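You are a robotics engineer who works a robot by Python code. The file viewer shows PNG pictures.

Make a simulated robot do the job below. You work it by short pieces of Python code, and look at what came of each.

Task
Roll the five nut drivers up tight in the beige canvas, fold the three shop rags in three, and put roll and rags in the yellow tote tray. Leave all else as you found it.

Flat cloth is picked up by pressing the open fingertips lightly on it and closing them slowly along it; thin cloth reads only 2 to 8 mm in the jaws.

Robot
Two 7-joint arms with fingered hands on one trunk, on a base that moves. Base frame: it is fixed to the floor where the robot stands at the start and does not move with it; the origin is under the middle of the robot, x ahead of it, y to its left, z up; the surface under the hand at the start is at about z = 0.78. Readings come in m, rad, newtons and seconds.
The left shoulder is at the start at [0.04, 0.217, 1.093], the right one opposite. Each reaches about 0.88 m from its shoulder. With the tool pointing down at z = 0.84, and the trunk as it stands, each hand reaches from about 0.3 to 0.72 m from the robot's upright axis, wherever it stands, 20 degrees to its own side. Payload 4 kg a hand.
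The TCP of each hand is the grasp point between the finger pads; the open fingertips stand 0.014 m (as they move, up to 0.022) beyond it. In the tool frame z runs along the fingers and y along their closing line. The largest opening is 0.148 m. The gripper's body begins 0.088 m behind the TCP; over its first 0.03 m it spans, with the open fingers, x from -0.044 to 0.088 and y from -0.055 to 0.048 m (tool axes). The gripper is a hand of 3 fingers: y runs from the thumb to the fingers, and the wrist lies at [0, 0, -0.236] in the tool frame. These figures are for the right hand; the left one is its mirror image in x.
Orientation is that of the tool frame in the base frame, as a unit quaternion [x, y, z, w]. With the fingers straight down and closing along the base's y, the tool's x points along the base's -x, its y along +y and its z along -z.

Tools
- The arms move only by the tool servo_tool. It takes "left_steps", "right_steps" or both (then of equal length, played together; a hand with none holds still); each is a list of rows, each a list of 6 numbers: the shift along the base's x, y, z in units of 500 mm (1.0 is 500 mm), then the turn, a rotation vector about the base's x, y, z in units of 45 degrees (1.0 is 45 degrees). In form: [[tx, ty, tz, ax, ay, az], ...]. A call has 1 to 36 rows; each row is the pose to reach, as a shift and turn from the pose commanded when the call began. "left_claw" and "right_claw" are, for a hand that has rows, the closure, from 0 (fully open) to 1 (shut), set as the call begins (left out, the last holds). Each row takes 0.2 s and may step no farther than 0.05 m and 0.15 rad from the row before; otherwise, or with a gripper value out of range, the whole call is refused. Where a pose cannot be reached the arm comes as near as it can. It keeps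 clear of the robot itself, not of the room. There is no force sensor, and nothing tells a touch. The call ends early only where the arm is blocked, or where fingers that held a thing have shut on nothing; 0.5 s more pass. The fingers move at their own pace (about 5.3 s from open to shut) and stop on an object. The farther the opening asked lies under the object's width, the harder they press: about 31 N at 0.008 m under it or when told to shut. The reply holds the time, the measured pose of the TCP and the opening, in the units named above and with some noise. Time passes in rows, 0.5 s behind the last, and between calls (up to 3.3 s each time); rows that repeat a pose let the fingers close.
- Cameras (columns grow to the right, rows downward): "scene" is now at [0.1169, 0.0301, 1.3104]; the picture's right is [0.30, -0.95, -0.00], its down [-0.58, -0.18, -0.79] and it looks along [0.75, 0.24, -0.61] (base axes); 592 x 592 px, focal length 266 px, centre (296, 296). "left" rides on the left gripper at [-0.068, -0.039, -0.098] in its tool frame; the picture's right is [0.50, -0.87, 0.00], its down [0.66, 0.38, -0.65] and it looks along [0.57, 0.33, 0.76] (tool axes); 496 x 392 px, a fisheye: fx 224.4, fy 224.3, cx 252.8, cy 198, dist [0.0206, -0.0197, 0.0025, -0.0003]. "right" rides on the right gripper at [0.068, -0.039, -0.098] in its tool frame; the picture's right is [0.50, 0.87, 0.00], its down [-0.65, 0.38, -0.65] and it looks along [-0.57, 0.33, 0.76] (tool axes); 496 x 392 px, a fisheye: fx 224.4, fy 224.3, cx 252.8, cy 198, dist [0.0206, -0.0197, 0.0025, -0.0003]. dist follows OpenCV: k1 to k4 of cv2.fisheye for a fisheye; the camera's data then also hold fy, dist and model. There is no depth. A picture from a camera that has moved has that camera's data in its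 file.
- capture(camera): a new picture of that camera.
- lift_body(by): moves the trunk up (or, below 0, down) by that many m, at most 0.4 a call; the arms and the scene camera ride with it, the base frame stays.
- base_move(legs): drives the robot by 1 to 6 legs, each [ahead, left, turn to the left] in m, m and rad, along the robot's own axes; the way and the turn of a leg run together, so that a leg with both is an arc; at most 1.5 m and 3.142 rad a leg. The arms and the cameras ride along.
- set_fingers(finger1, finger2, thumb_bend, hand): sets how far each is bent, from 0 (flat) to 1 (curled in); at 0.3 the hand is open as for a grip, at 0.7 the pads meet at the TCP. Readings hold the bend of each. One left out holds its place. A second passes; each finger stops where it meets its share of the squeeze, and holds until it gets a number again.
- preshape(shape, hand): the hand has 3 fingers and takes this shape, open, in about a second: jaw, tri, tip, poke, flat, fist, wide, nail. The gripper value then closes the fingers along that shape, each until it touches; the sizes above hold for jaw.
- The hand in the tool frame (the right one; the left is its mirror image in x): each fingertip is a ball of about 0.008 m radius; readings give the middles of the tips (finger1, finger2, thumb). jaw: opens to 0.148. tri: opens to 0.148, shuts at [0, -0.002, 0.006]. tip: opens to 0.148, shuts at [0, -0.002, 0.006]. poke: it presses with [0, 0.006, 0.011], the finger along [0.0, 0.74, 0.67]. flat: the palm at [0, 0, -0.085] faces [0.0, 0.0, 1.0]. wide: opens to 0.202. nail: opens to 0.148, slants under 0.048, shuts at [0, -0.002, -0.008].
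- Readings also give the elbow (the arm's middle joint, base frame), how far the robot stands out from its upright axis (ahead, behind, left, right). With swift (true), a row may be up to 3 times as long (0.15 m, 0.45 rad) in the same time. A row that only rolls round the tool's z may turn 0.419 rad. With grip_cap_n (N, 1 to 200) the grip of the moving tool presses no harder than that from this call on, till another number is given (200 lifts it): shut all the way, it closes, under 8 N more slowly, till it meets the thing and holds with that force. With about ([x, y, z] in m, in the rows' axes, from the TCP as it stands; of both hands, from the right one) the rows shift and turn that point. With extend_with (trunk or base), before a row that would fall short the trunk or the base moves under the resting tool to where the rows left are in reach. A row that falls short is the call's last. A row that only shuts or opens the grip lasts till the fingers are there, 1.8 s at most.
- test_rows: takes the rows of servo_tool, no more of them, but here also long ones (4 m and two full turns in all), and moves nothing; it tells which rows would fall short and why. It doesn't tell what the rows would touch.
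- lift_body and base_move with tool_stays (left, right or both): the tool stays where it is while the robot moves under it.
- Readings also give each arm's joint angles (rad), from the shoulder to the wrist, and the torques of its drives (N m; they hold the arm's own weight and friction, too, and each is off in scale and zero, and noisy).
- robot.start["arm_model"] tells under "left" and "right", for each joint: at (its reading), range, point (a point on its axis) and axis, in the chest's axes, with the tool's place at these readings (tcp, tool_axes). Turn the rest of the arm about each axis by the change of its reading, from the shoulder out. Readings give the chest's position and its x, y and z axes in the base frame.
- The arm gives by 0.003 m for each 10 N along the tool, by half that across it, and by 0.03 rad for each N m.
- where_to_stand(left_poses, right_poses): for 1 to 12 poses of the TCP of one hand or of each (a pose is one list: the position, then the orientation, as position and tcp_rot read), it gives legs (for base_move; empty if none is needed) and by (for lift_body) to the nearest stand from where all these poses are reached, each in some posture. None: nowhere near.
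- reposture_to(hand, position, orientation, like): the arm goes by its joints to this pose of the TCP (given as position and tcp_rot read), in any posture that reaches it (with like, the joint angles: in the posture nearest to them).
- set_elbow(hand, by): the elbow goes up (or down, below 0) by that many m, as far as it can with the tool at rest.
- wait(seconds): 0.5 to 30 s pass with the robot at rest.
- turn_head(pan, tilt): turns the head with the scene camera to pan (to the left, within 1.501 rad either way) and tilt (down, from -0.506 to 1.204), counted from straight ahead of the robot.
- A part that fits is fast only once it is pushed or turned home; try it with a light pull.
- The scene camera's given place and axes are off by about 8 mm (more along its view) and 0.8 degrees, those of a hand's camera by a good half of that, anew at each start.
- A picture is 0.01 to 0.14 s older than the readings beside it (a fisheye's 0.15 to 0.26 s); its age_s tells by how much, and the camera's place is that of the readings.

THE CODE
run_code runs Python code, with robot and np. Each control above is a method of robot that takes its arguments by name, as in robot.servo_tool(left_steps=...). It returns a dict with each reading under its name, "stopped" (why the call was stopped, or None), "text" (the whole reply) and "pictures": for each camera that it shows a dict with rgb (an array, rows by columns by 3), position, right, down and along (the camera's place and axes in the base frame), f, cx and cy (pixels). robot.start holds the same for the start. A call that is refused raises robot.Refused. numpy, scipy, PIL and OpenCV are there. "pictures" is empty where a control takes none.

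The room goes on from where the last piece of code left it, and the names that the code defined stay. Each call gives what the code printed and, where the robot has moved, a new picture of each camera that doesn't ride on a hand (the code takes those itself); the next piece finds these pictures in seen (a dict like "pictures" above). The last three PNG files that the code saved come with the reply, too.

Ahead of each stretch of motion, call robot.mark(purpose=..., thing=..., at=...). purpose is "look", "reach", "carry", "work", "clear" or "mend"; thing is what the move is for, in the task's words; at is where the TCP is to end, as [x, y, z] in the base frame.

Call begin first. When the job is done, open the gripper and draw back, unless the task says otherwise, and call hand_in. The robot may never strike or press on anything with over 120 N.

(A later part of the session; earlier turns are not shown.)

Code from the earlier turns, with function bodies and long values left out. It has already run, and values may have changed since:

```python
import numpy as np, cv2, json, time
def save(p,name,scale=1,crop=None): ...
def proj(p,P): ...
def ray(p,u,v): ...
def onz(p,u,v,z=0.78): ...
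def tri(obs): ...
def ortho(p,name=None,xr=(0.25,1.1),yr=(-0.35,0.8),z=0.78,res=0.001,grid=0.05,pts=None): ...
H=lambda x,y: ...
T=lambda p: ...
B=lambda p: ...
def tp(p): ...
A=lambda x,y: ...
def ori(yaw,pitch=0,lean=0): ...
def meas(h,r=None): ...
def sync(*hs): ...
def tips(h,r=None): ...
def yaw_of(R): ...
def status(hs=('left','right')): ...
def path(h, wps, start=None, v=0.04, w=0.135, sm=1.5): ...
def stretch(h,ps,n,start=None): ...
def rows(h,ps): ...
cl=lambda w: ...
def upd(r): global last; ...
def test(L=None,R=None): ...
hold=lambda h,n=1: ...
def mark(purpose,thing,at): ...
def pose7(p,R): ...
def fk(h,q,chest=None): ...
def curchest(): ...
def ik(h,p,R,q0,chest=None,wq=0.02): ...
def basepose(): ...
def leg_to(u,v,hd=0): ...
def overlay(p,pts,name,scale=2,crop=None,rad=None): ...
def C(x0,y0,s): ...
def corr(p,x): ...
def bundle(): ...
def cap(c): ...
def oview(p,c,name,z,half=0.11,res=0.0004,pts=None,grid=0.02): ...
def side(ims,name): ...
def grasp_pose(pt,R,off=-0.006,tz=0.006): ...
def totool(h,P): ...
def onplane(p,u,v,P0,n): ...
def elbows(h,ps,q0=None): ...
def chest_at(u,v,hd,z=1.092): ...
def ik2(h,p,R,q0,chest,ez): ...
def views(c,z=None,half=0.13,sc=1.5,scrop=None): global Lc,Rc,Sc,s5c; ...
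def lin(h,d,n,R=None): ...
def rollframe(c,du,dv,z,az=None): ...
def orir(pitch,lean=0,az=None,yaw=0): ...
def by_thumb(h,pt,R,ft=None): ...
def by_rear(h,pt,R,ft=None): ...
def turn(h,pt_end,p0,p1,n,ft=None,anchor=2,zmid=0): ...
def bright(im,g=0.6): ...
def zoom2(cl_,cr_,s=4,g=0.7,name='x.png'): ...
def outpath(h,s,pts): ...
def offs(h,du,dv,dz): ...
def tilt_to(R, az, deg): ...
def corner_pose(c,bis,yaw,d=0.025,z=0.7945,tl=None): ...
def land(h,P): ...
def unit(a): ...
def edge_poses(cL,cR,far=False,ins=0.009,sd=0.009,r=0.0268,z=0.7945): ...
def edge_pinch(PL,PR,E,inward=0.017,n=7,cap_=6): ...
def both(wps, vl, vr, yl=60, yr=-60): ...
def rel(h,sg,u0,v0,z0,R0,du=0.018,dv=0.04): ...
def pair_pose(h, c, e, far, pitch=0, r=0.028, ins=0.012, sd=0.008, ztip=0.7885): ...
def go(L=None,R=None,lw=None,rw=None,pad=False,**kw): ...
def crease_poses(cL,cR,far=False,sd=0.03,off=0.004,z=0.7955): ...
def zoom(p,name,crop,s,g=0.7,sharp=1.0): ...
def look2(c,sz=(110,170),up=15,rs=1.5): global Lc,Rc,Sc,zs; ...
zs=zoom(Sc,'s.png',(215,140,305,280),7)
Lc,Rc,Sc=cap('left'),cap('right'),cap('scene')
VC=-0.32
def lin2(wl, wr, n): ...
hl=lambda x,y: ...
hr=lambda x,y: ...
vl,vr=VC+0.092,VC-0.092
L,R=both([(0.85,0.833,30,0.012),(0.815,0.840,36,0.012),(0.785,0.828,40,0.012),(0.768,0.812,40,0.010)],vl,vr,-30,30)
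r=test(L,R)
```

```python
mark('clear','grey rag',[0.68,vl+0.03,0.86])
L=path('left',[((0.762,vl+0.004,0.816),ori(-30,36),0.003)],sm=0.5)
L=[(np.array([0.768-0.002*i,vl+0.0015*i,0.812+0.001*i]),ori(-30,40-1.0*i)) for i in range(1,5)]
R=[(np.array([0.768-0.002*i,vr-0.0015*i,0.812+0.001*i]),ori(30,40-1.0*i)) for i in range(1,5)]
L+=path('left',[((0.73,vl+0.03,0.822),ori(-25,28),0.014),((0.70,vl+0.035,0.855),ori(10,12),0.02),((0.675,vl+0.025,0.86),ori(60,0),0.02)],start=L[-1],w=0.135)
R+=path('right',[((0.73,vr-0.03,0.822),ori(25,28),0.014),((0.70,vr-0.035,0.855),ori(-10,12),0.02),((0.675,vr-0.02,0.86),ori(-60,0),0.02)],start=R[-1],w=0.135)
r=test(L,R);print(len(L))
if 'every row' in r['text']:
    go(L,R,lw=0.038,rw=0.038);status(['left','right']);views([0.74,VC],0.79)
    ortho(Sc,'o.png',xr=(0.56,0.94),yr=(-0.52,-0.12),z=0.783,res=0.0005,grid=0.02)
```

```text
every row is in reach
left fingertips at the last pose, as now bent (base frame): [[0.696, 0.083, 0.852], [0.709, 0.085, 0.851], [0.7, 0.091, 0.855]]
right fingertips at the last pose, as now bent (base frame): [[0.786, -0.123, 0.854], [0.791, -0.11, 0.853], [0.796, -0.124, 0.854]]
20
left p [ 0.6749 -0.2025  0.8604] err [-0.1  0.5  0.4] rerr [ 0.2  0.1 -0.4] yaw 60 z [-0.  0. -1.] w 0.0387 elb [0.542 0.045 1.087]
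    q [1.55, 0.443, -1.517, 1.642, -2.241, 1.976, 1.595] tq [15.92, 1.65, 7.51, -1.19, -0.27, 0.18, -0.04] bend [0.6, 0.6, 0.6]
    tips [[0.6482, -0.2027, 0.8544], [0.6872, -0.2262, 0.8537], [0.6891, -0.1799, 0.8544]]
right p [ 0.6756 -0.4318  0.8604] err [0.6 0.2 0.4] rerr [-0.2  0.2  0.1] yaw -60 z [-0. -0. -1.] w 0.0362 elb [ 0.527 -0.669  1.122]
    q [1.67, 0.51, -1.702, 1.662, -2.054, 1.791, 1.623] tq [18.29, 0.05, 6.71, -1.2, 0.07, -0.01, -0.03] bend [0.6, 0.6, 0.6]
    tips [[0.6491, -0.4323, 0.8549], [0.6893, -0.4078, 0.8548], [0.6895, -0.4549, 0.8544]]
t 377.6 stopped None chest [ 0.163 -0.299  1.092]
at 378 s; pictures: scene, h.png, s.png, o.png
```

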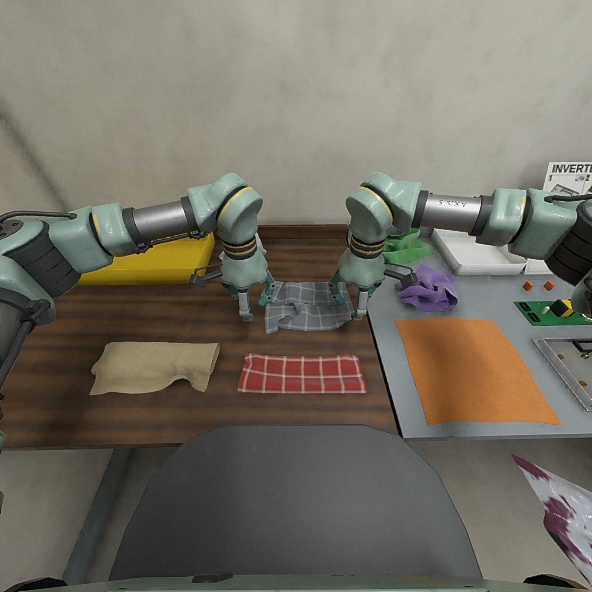

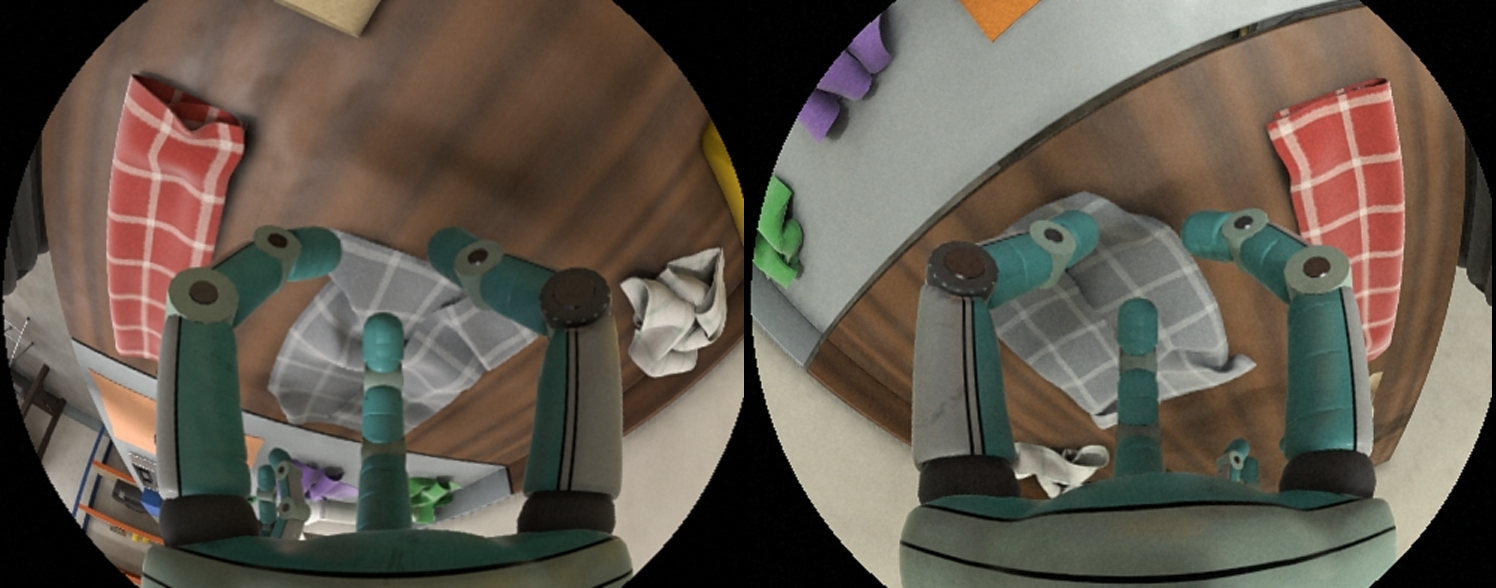

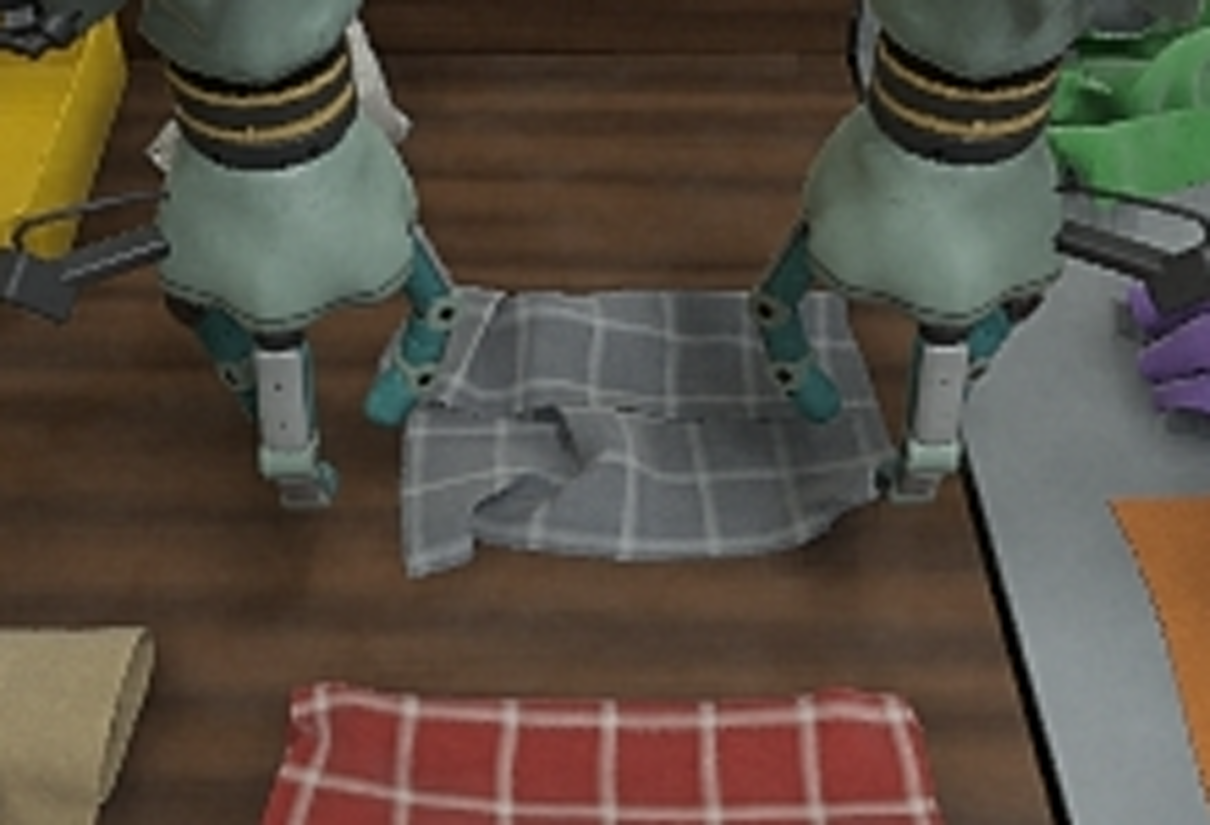

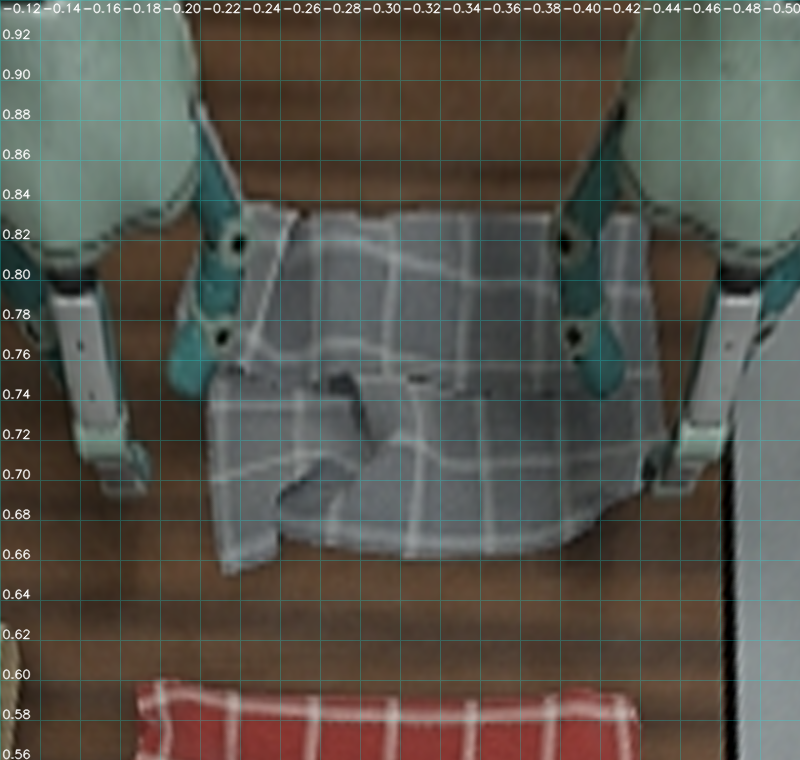

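```python
Lc,Rc,Sc=cap('left'),cap('right'),cap('scene')
ortho(Lc,'l.png',xr=(0.62,0.86),yr=(-0.36,-0.16),z=0.783,res=0.0003,grid=0.02)
ortho(Rc,'r.png',xr=(0.62,0.86),yr=(-0.48,-0.20),z=0.783,res=0.0003,grid=0.02)
zl=zoom(Lc,'l2.png',(170,140,380,300),5)
```

```text
at 378 s; pictures: l.png, r.png, l2.png
```

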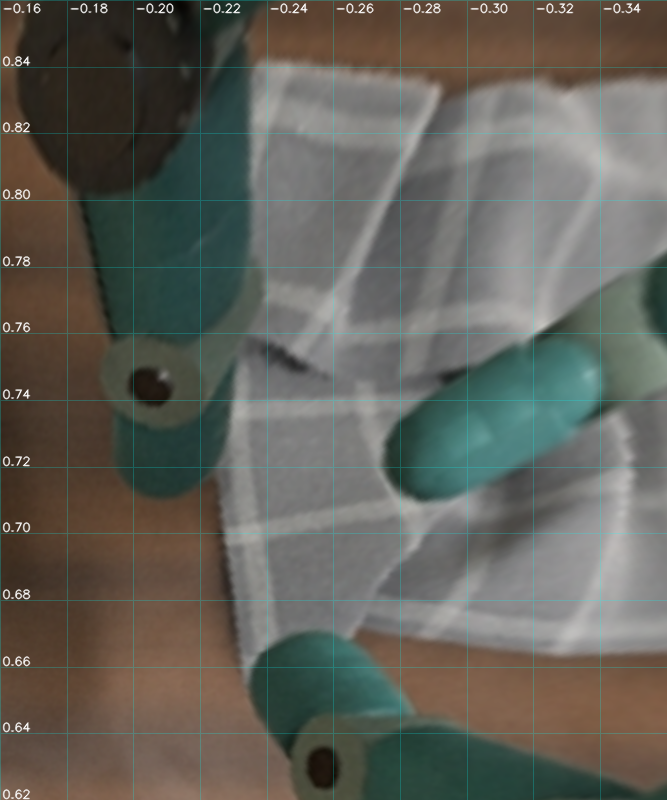

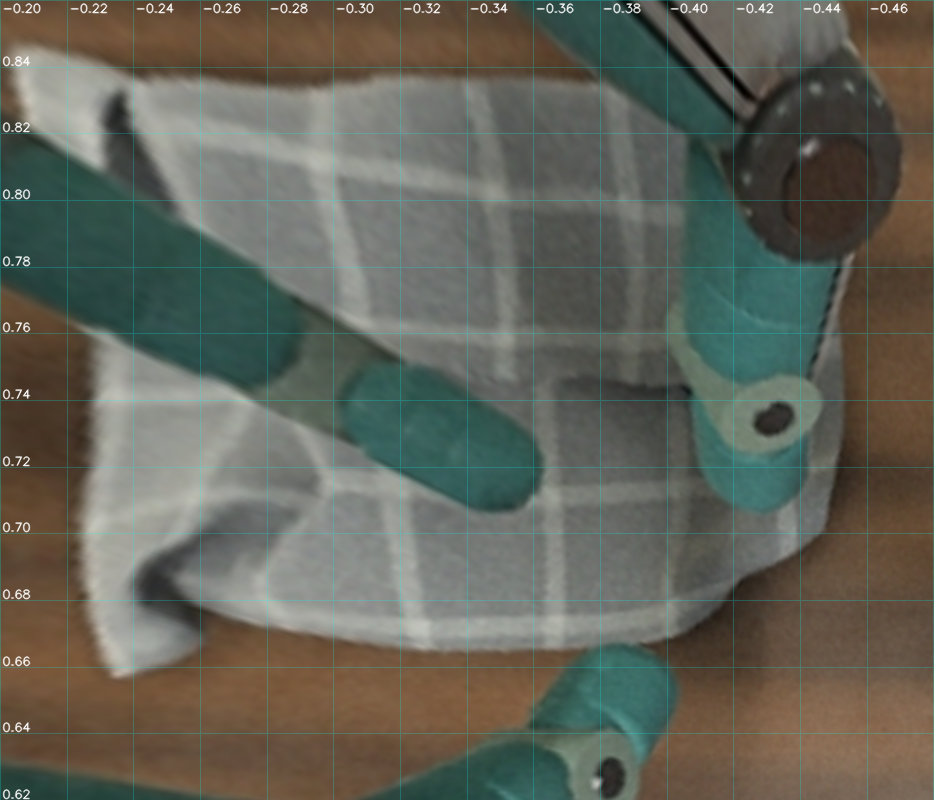

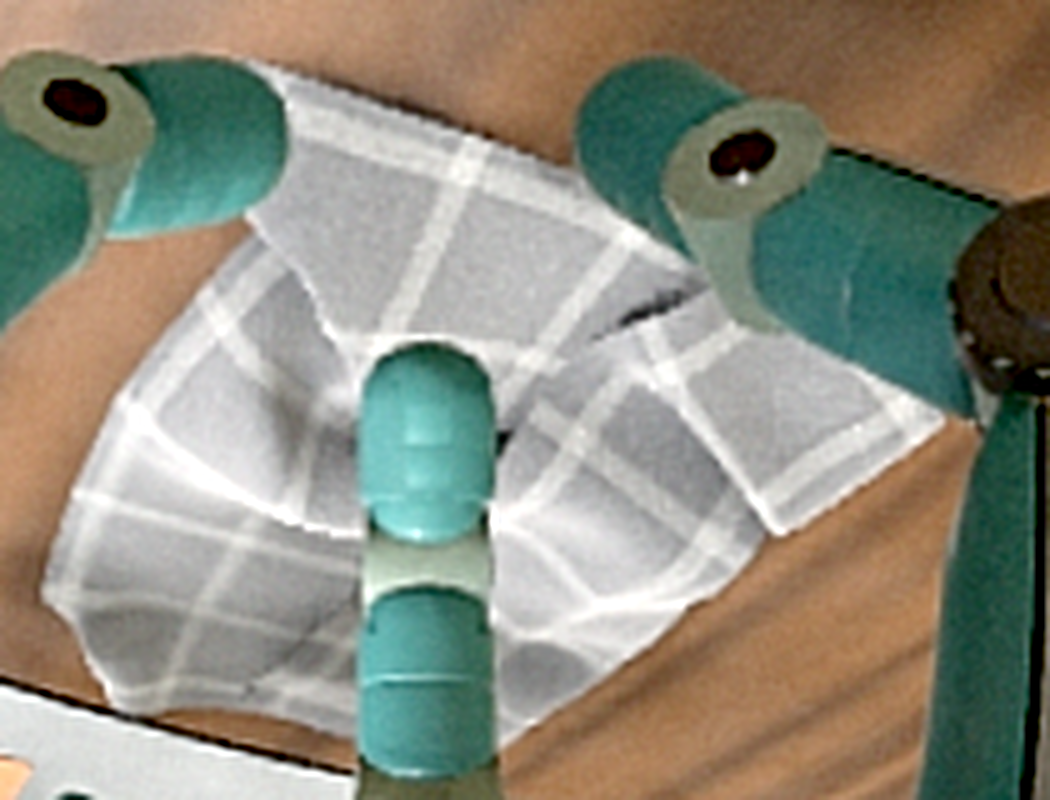

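```python
print([tri([(Lc,*proj(Lc,[0.842,-0.236,0.783])),(Rc,*proj(Rc,[0.847,-0.203,0.783]))])[0].round(4)])
for v_ in (-0.30,-0.35,-0.39):
    print(v_,tri([(Sc,*proj(Sc,[0.834,v_,0.783])),(Rc,*proj(Rc,[0.837,v_,0.783]))])[0].round(4))
for pit in (0,2,3,4):
    PL=(np.array([0.824,-0.244,0.796]),ori(60,pit));PR=(np.array([0.824,-0.415,0.796]),ori(-60,pit))
    L=path('left',[(PL[0]+[-0.005,0,0.035],PL[1],0.035),(PL[0],PL[1],0.015)]);R=path('right',[(PR[0]+[-0.005,0,0.035],PR[1],0.035),(PR[0],PR[1],0.015)])
    print(pit);r=test(L,R);print(elbows('left',L)[-1].round(2),elbows('right',R)[-1].round(2))
```

```text
[array([ 0.8281, -0.2286,  0.7971])]
-0.3 [ 0.8363 -0.3     0.7823]
-0.35 [ 0.8361 -0.3501  0.7824]
-0.39 [ 0.8359 -0.3902  0.7826]
0
every row is in reach
left fingertips at the last pose, as now bent (base frame): [[0.828, 0.101, 0.79], [0.873, 0.095, 0.79], [0.855, 0.138, 0.79]]
right fingertips at the last pose, as now bent (base frame): [[0.898, -0.056, 0.791], [0.924, -0.017, 0.791], [0.943, -0.061, 0.791]]
[ 0.55 -0.17  1.06  0.    0.01  1.47 -0.16 -1.57  0.19 -2.16  1.77  0.86] [ 0.56 -0.5   1.07  0.    0.    1.51  0.04 -1.75  0.49 -1.96  1.72  0.96]
2
every row is in reach
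left fingertips at the last pose, as now bent (base frame): [[0.828, 0.101, 0.789], [0.874, 0.095, 0.791], [0.855, 0.138, 0.791]]
right fingertips at the last pose, as now bent (base frame): [[0.898, -0.056, 0.79], [0.925, -0.017, 0.791], [0.944, -0.061, 0.791]]
[ 0.56 -0.14  1.06  0.    0.    1.47 -0.06 -1.55  0.44 -2.19  1.75  1.01] [ 0.56 -0.53  1.07  0.    0.    1.52  0.1  -1.74  0.63 -1.99  1.67  1.06]
3
every row is in reach
left fingertips at the last pose, as now bent (base frame): [[0.828, 0.101, 0.789], [0.874, 0.095, 0.791], [0.855, 0.138, 0.791]]
right fingertips at the last pose, as now bent (base frame): [[0.898, -0.056, 0.789], [0.925, -0.017, 0.791], [0.944, -0.061, 0.791]]
[ 0.56 -0.12  1.06  0.    0.    1.47 -0.02 -1.55  0.53 -2.21  1.74  1.07] [ 0.56 -0.53  1.07  0.    0.    1.52  0.12 -1.73  0.68 -2.    1.65  1.11]
4
every row is in reach
left fingertips at the last pose, as now bent (base frame): [[0.828, 0.101, 0.788], [0.874, 0.095, 0.791], [0.855, 0.138, 0.791]]
right fingertips at the last pose, as now bent (base frame): [[0.898, -0.056, 0.789], [0.925, -0.017, 0.791], [0.944, -0.061, 0.792]]
[ 0.56 -0.11  1.05  0.    0.    1.46  0.01 -1.54  0.6  -2.22  1.73  1.12] [ 0.56 -0.54  1.07  0.    0.    1.52  0.14 -1.73  0.73 -2.01  1.63  1.15]
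at 378 s; pictures: scene
```

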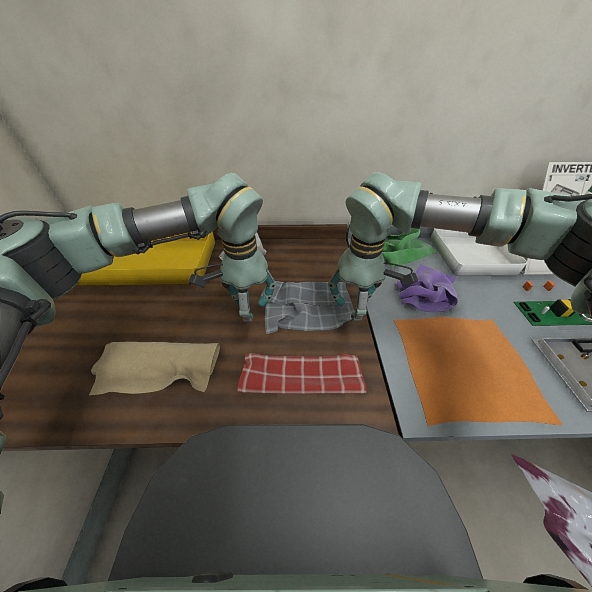

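```python
PL=(np.array([0.828,-0.246,0.7962]),ori(60,3.5));PR=(np.array([0.828,-0.415,0.796]),ori(-60,2))
mark('reach','grey rag, first crease',PL[0])
L=path('left',[(PL[0]+[-0.004,0,0.036],PL[1],0.035)]);R=path('right',[(PR[0]+[-0.004,0,0.036],PR[1],0.035)])
go(L,R,lw=0.045,rw=0.045);status(['left','right'])
Lc,Rc,Sc=cap('left'),cap('right'),cap('scene')
def tp(P,r=0.0305):
    return [P[0]+P[1].apply([r*np.sin(a),-r*np.cos(a),0.006]) for a in np.radians([0,120,240])]
oview(Lc,[0.81,-0.25],'l.png',0.79,0.07,0.0002,pts=tp(PL));oview(Rc,[0.81,-0.41],'r.png',0.787,0.07,0.0002,pts=tp(PR))
```

```text
left p [ 0.8244 -0.2456  0.8328] err [0.4 0.4 0.6] rerr [ 0.2  0.3 -0.1] yaw 60 z [ 0.06  0.   -1.  ] w 0.0454 elb [ 0.564 -0.104  1.081]
    q [1.538, 0.026, -1.571, 0.66, -2.194, 1.805, 1.121] tq [19.41, 0.89, 4.57, -0.93, -0.62, 0.13, 0.05] bend [0.58, 0.58, 0.58]
    tips [[0.7949, -0.2451, 0.8252], [0.8402, -0.2717, 0.8276], [0.841, -0.2183, 0.8278]]
right p [ 0.8245 -0.4139  0.833 ] err [0.5 1.1 1. ] rerr [-0.3  0.4  0.1] yaw -60 z [ 0.03 -0.   -1.  ] w 0.0446 elb [ 0.562 -0.537  1.096]
    q [1.593, 0.133, -1.752, 0.714, -1.974, 1.737, 1.08] tq [22.48, 1.04, 4.52, -0.57, 0.05, -0.23, -0.03] bend [0.58, 0.58, 0.58]
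    tips [[0.7949, -0.4135, 0.8262], [0.8396, -0.3883, 0.8275], [0.8396, -0.4404, 0.8281]]
t 380.2 stopped None chest [ 0.164 -0.299  1.092]
at 380 s; pictures: scene, l.png, r.png
```

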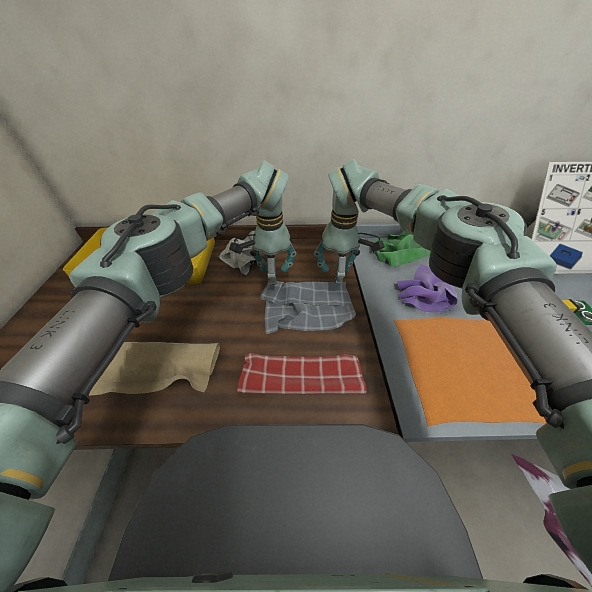

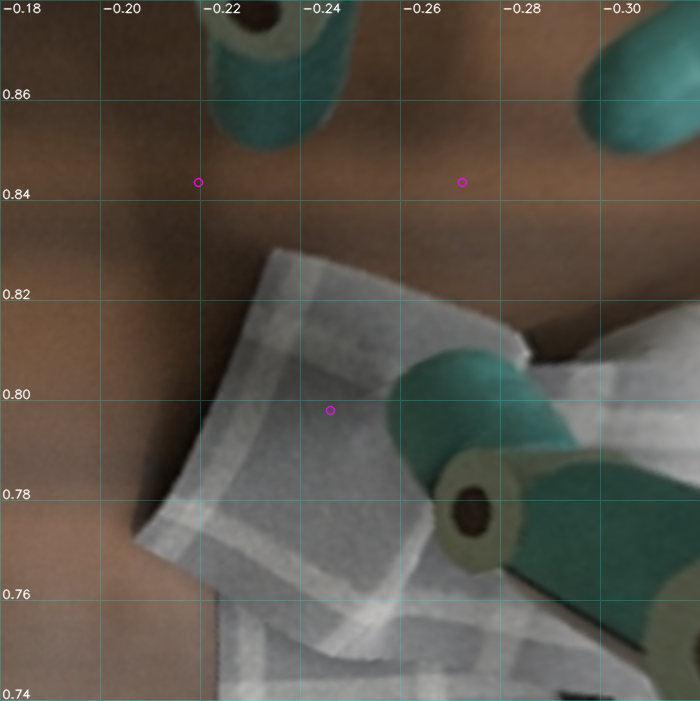

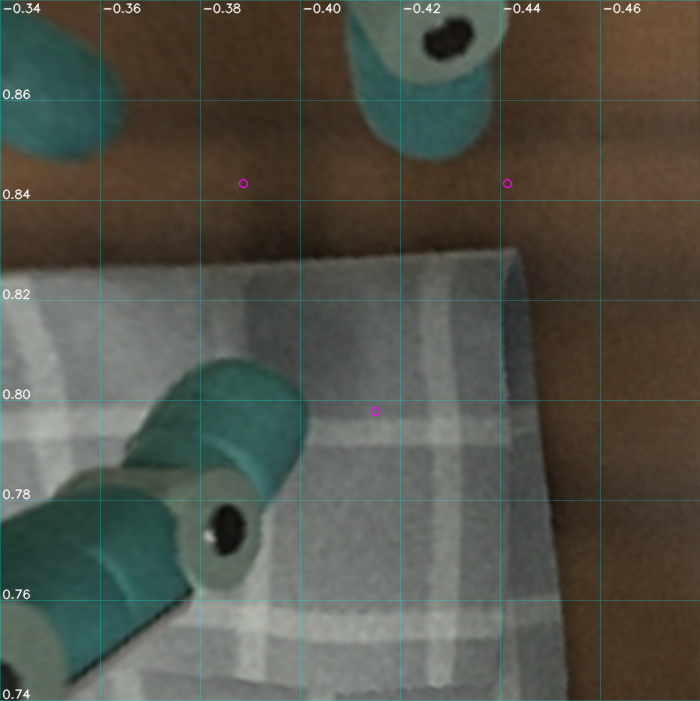

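```python
PL=(np.array([0.819,-0.2445,0.796]),ori(40,2));PR=(np.array([0.825,-0.417,0.7955]),ori(-59,1.5))
L=path('left',[(PL[0]+[0,0,0.018],PL[1],0.012),(PL[0],PL[1],0.012)]);R=path('right',[(PR[0]+[0,0,0.018],PR[1],0.012),(PR[0],PR[1],0.012)])
go(L,R)
go(hold('left',1),hold('right',1),lw=0,rw=0,grip_cap_n=8)
status(['left','right']);views([0.78,VC],0.79)
```

```text
left p [ 0.8194 -0.244   0.7962] err [0.4 0.5 0.2] rerr [ 0.1 -0.1 -0. ] yaw 40 z [ 0.04  0.   -1.  ] w 0.0 elb [ 0.563 -0.109  1.061]
    q [1.487, 0.012, -1.607, 0.62, -2.152, 1.744, 0.778] tq [17.82, 1.09, 4.39, -0.53, -0.45, 0.11, 0.0] bend [0.7, 0.7, 0.7]
    tips [[0.811, -0.2405, 0.7909], [0.8221, -0.2515, 0.7906], [0.8233, -0.2403, 0.7904]]
right p [ 0.8251 -0.4164  0.7975] err [0.1 0.6 2. ] rerr [-0.1 -0.  -0.1] yaw -59 z [ 0.03 -0.   -1.  ] w 0.0 elb [ 0.561 -0.531  1.074]
    q [1.532, 0.117, -1.751, 0.663, -1.976, 1.679, 1.063] tq [19.91, -0.13, 3.79, -0.58, -0.06, -0.35, 0.0] bend [0.67, 0.7, 0.7]
    tips [[0.8117, -0.4159, 0.7902], [0.8277, -0.4098, 0.7914], [0.8276, -0.4206, 0.7903]]
t 385.2 stopped None chest [ 0.163 -0.299  1.092]
Traceback (most recent call last):
  File "code163", line 5, in <module>
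    status(['left','right']);views([0.78,VC],0.79)
                             ~~~~~^^^^^^^^^^^^^^^^
  File "code36", line 4, in views
    Lc,Rc,Sc=cap('left'),cap('right'),cap('scene')
             ~~~^^^^^^^^
  File "code9", line 42, in cap
    def cap(c): return corr(tp(robot.capture(camera=c)['pictures'][c]),CAL[c])
                            ~~^^^^^^^^^^^^^^^^^^^^^^^^^^^^^^^^^^^^^^^^
  File "code162", line 7, in tp
    return [P[0]+P[1].apply([r*np.sin(a),-r*np.cos(a),0.006]) for a in np.radians([0,120,240])]
            ~^^^
KeyError: 0
at 385 s; pictures: scene
```

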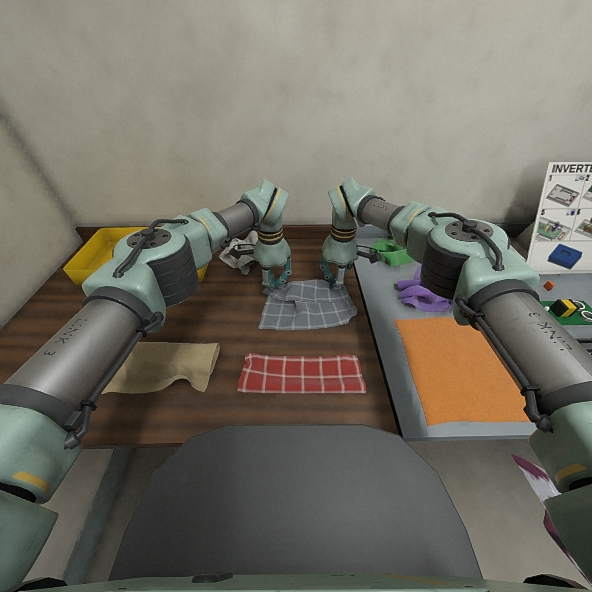

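```python
tippts=tp
def tp(p):
    q=dict(p)
    for k in('position','right','down','along'): q[k]=T(p[k])
    return q
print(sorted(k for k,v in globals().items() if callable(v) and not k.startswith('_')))
views([0.78,VC],0.79)
```

```text
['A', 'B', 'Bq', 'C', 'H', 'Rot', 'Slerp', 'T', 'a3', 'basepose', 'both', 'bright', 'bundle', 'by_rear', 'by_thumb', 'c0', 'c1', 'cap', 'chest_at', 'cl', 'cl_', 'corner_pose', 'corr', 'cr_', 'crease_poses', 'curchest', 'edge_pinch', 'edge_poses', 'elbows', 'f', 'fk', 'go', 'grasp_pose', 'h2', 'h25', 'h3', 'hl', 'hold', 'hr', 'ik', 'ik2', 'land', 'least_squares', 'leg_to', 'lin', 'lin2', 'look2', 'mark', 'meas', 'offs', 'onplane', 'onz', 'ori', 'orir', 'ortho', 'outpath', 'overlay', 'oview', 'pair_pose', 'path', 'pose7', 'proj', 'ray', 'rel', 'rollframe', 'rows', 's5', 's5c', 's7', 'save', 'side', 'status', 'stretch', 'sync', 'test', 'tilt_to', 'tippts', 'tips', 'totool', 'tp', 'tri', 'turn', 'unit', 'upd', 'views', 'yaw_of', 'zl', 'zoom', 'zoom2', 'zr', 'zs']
at 386 s; pictures: h.png, s.png
```

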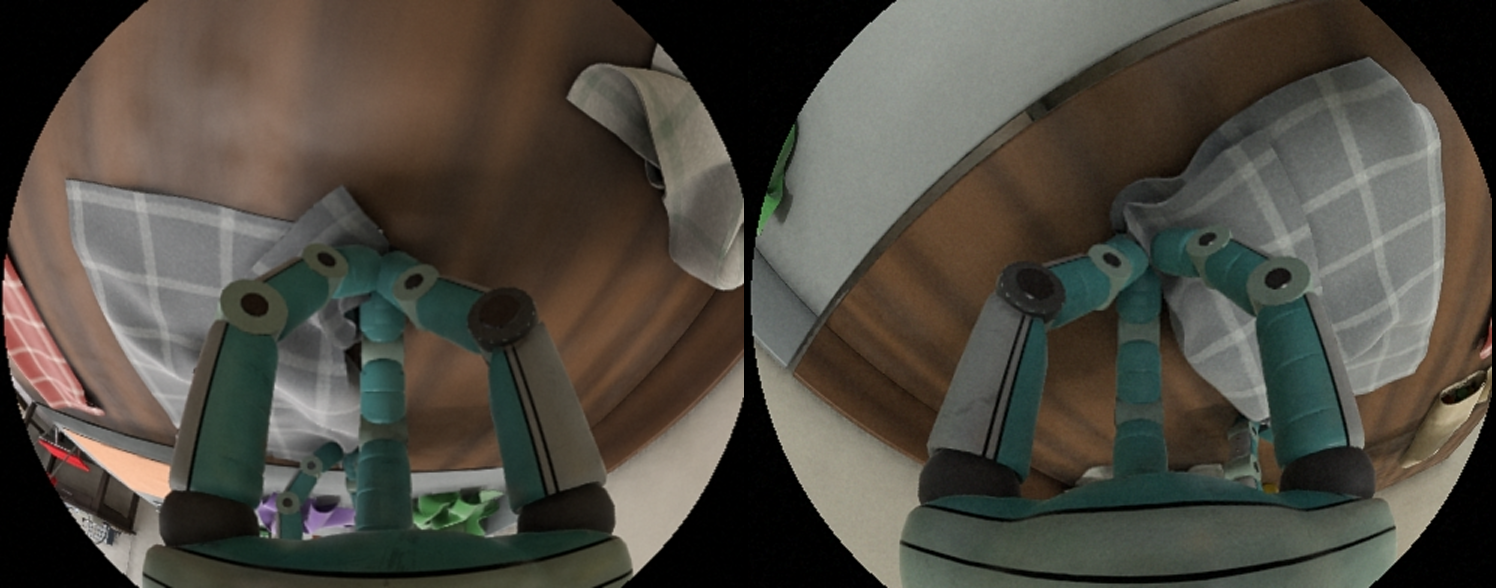

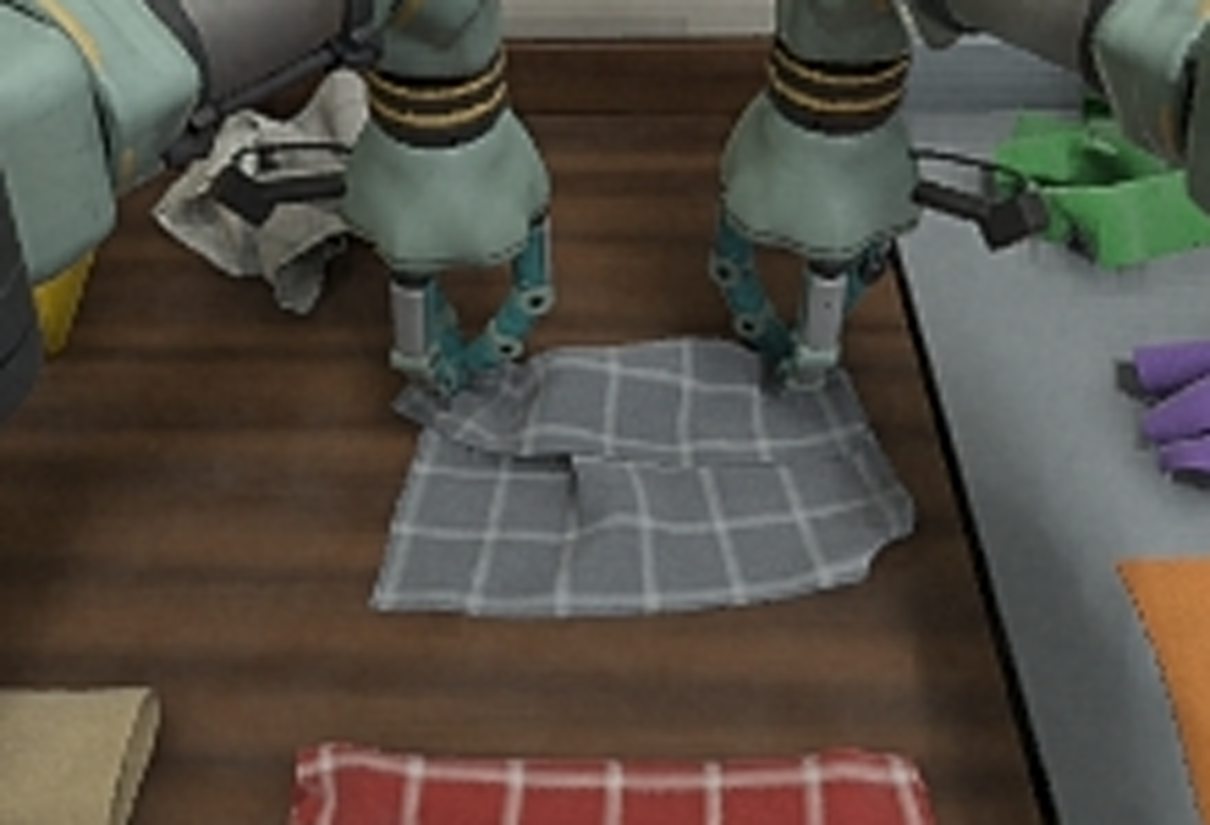

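```python
mark('work','grey rag, fold the second third',[0.80,-0.238,0.85])
L=path('left',[((0.817,-0.2445,0.815),ori(44,4),0.008),((0.80,-0.236,0.85),ori(55,8),0.015)])
R=path('right',[((0.822,-0.417,0.815),ori(-59,4),0.008),((0.80,-0.417,0.85),ori(-60,8),0.015)])
go(L,R);status(['left','right']);views([0.78,VC],0.81)
```

```text
left p [ 0.8006 -0.2353  0.8505] err [0.6 0.7 0.5] rerr [ 0.2  0.2 -0.3] yaw 55 z [ 0.14  0.   -0.99] w 0.0 elb [ 0.562 -0.041  1.09 ]
    q [1.562, 0.201, -1.571, 1.075, -2.244, 1.784, 1.285] tq [19.6, 0.04, 6.43, -1.38, -0.5, -0.09, -0.1] bend [0.7, 0.69, 0.7]
    tips [[0.7924, -0.2335, 0.844], [0.8044, -0.2429, 0.8441], [0.8036, -0.2325, 0.8452]]
right p [ 0.7999 -0.4166  0.8508] err [-0.1  0.4  0.8] rerr [-0.3  0.3  0.1] yaw -60 z [ 0.13 -0.   -0.99] w 0.0 elb [ 0.552 -0.598  1.113]
    q [1.639, 0.304, -1.731, 1.145, -2.059, 1.653, 1.389] tq [20.54, -1.02, 6.11, -1.49, 0.03, -0.22, -0.11] bend [0.67, 0.7, 0.7]
    tips [[0.7874, -0.416, 0.8421], [0.8053, -0.4102, 0.8453], [0.8032, -0.4208, 0.8439]]
t 388.7 stopped None chest [ 0.163 -0.299  1.092]
at 389 s; pictures: scene, h.png, s.png
```

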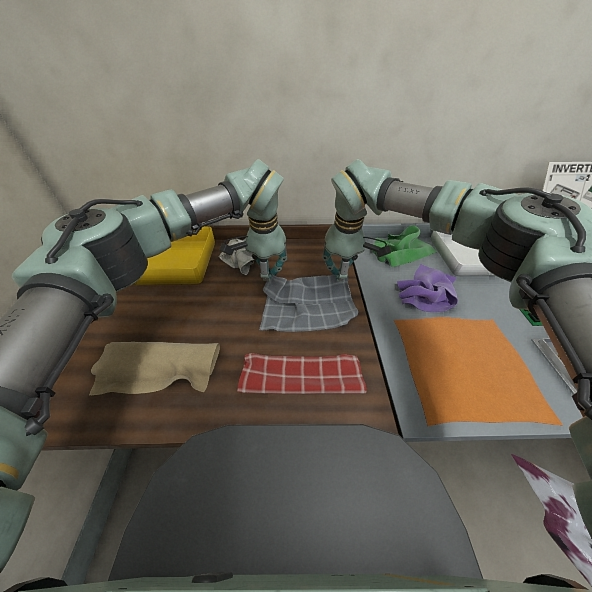

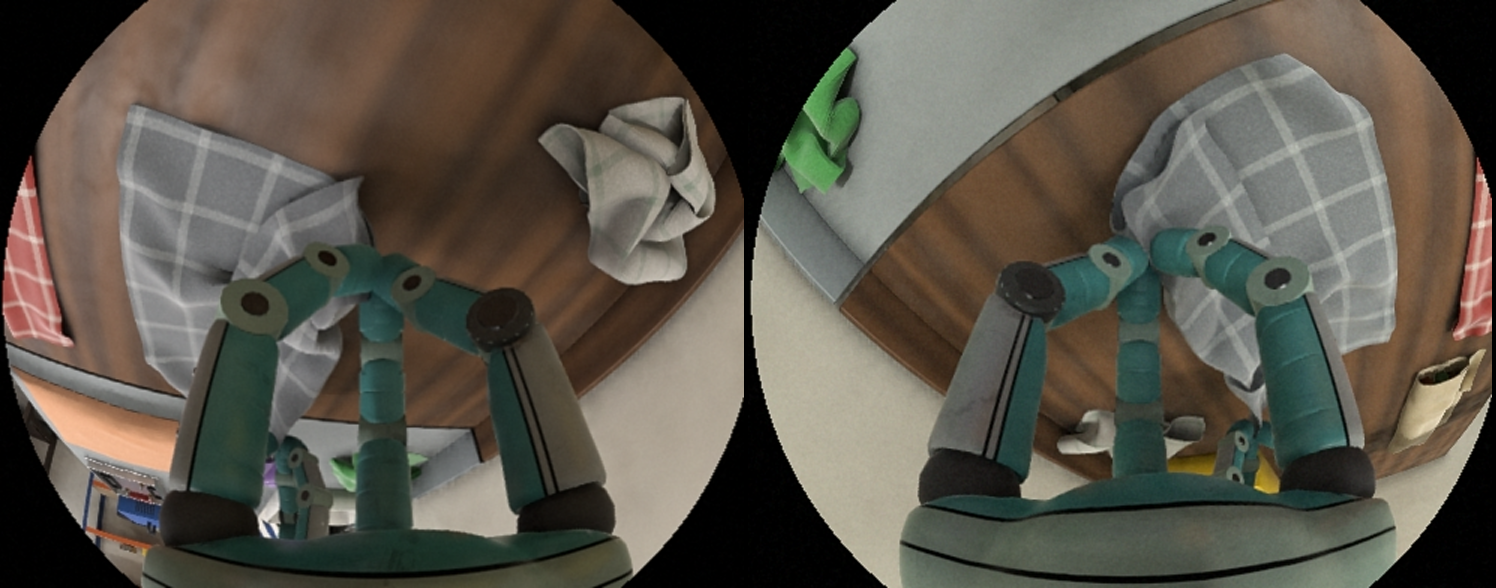

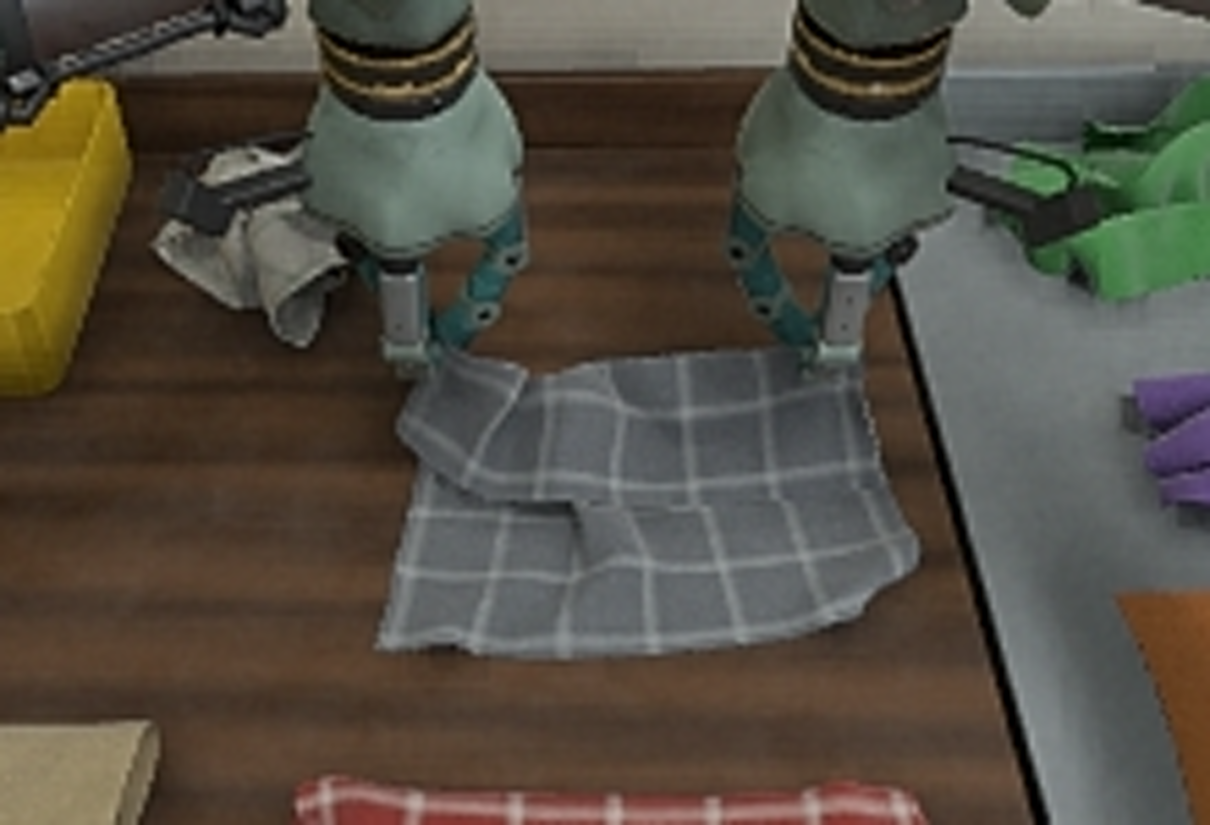

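```python
vl,vr=-0.214,-0.418
L=path('left',[((0.775,-0.222,0.885),ori(60,8),0.018),((0.72,vl,0.94),ori(60,6),0.025),((0.645,vl,0.985),ori(60,0),0.025)])
R=path('right',[((0.775,vr,0.885),ori(-60,8),0.018),((0.72,vr,0.94),ori(-60,6),0.025),((0.645,vr,0.985),ori(-60,0),0.025)])
go(L,R);status(['left','right']);look2([0.645,VC,0.985],(200,130),30)
```

```text
left p [ 0.645  -0.2133  0.9856] err [-0.   0.7  0.6] rerr [ 0.3 -0.  -0.2] yaw 60 z [ 0.  0. -1.] w 0.0 elb [0.535 0.04  1.171]
    q [1.792, 0.426, -1.468, 1.681, -2.108, 2.164, 1.578] tq [15.1, -0.08, 7.03, -2.68, -0.41, 0.18, 0.11] bend [0.7, 0.69, 0.7]
    tips [[0.6359, -0.2122, 0.9803], [0.6486, -0.2206, 0.9788], [0.647, -0.2103, 0.9799]]
right p [ 0.6452 -0.4177  0.9861] err [0.2 0.3 1.1] rerr [-0.1  0.2  0.1] yaw -60 z [-0. -0. -1.] w 0.0 elb [ 0.512 -0.664  1.205]
    q [1.918, 0.496, -1.656, 1.702, -1.908, 1.972, 1.593] tq [17.7, -0.82, 5.79, -2.56, 0.13, -0.08, -0.09] bend [0.67, 0.7, 0.7]
    tips [[0.6316, -0.417, 0.9793], [0.6497, -0.4113, 0.98], [0.6475, -0.4219, 0.9788]]
t 391.4 stopped None chest [ 0.163 -0.299  1.092]
at 392 s; pictures: scene, s.png, h.png
```

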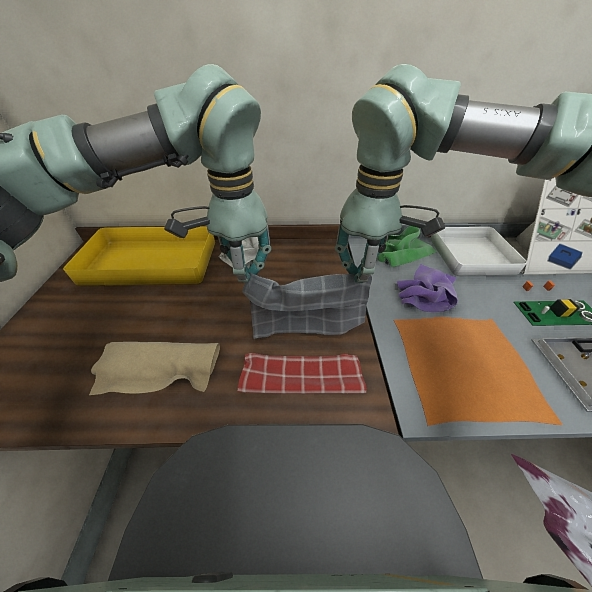

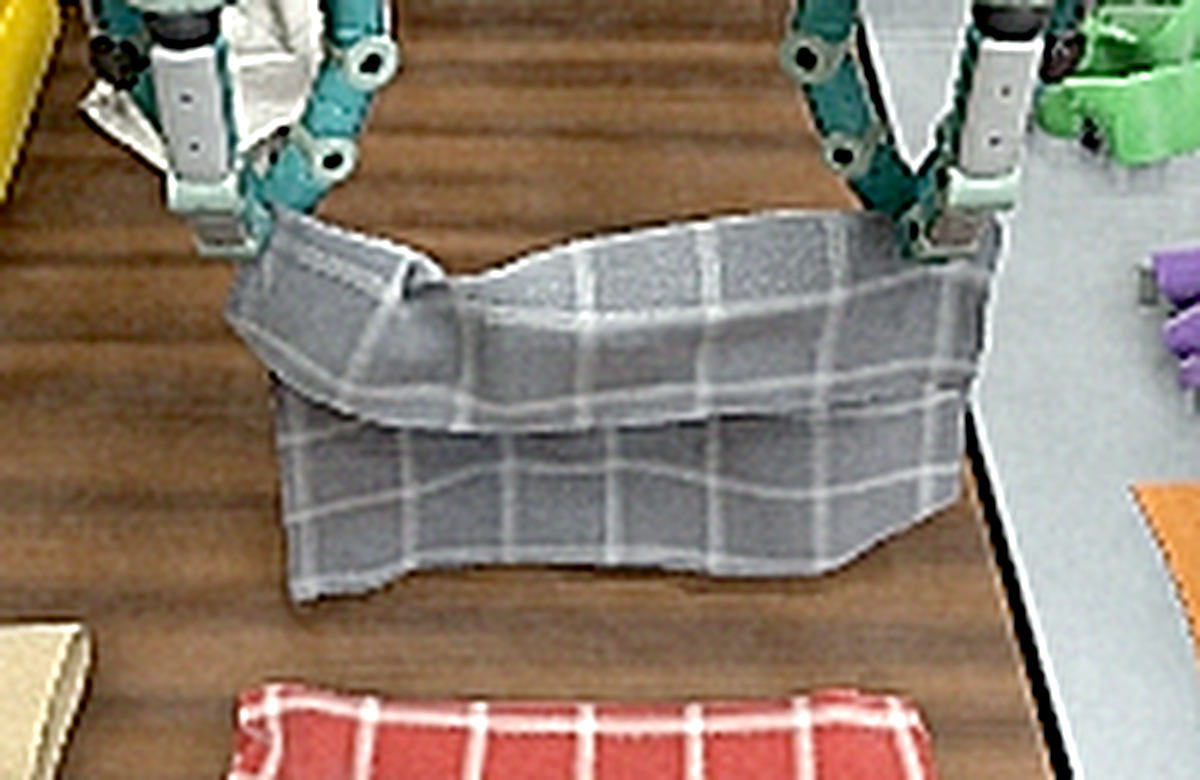

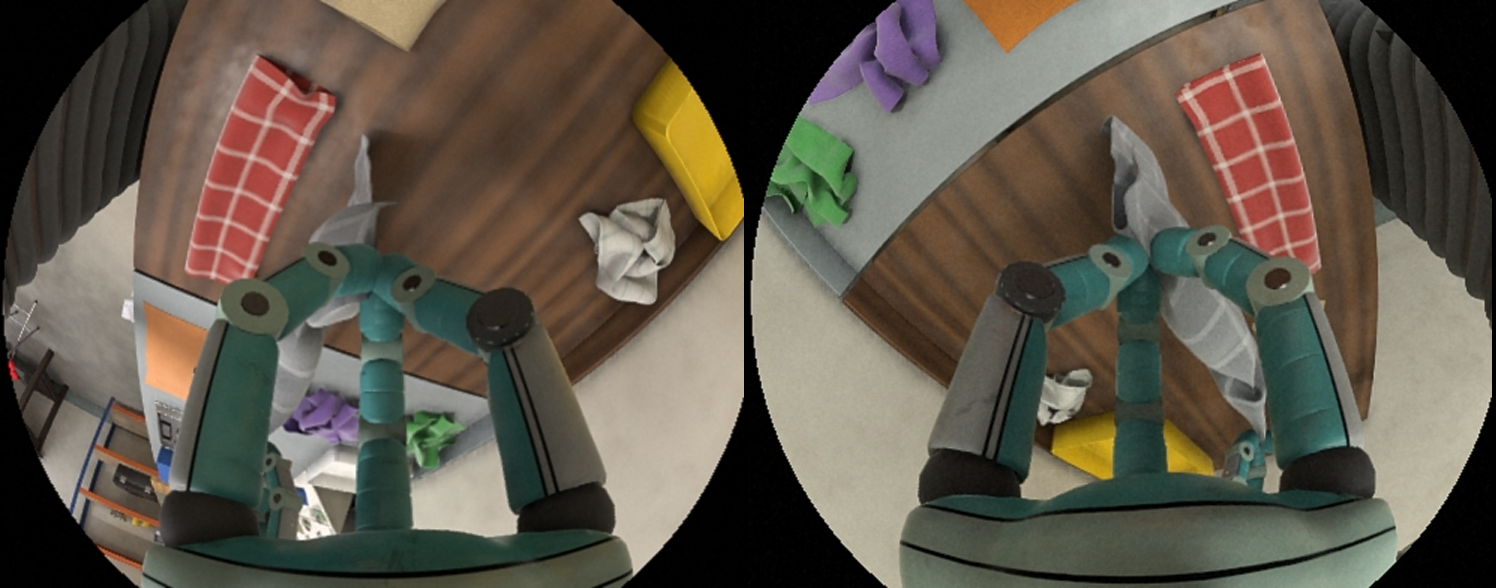

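```python
vl,vr=-0.205,-0.421
mark('work','grey rag, fold the second third',[0.745,vl,0.828])
L=path('left',[((0.612,-0.209,0.976),ori(60,2),0.014),((0.622,vl,0.95),ori(60,6),0.014),((0.70,vl,0.878),ori(60,18),0.02),((0.745,vl,0.83),ori(60,25),0.016)])
R=path('right',[((0.612,-0.42,0.972),ori(-60,2),0.014),((0.622,vr,0.946),ori(-60,6),0.014),((0.70,vr,0.876),ori(-60,18),0.02),((0.743,vr,0.828),ori(-60,25),0.016)])
r=test(L,R)
if 'every row' in r['text']:
    go(L,R);status(['left','right']);views([0.68,VC],0.79)
    ortho(Sc,'o.png',xr=(0.54,0.84),yr=(-0.52,-0.12),z=0.783,res=0.0005,grid=0.02)
```

```text
every row is in reach
left fingertips at the last pose, as now bent (base frame): [[0.758, 0.113, 0.822], [0.773, 0.11, 0.825], [0.767, 0.119, 0.825]]
right fingertips at the last pose, as now bent (base frame): [[0.842, -0.086, 0.817], [0.853, -0.074, 0.825], [0.856, -0.085, 0.823]]
left p [ 0.7443 -0.2046  0.8305] err [-0.7  0.4  0.5] rerr [ 0.3  0.1 -0.1] yaw 62 z [ 0.42  0.   -0.91] w 0.0 elb [0.537 0.054 1.057]
    q [1.466, 0.468, -1.566, 1.761, -2.632, 1.733, 1.85] tq [15.42, 0.17, 7.58, -1.08, -0.83, -0.26, 0.08] bend [0.7, 0.69, 0.7]
    tips [[0.7383, -0.2036, 0.8219], [0.7505, -0.2119, 0.8258], [0.7485, -0.2016, 0.8262]]
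right p [ 0.7431 -0.4203  0.8291] err [0.1 0.7 1.1] rerr [-0.2  0.2 -0.1] yaw -62 z [ 0.42 -0.   -0.91] w 0.0 elb [ 0.527 -0.671  1.092]
    q [1.585, 0.517, -1.742, 1.784, -2.482, 1.543, 1.955] tq [17.64, -0.38, 6.85, -0.24, -0.41, -0.44, 0.0] bend [0.67, 0.7, 0.7]
    tips [[0.7337, -0.4196, 0.8171], [0.7499, -0.4139, 0.8255], [0.7483, -0.4245, 0.8235]]
t 395.2 stopped None chest [ 0.163 -0.299  1.092]
at 395 s; pictures: scene, h.png, s.png, o.png
```

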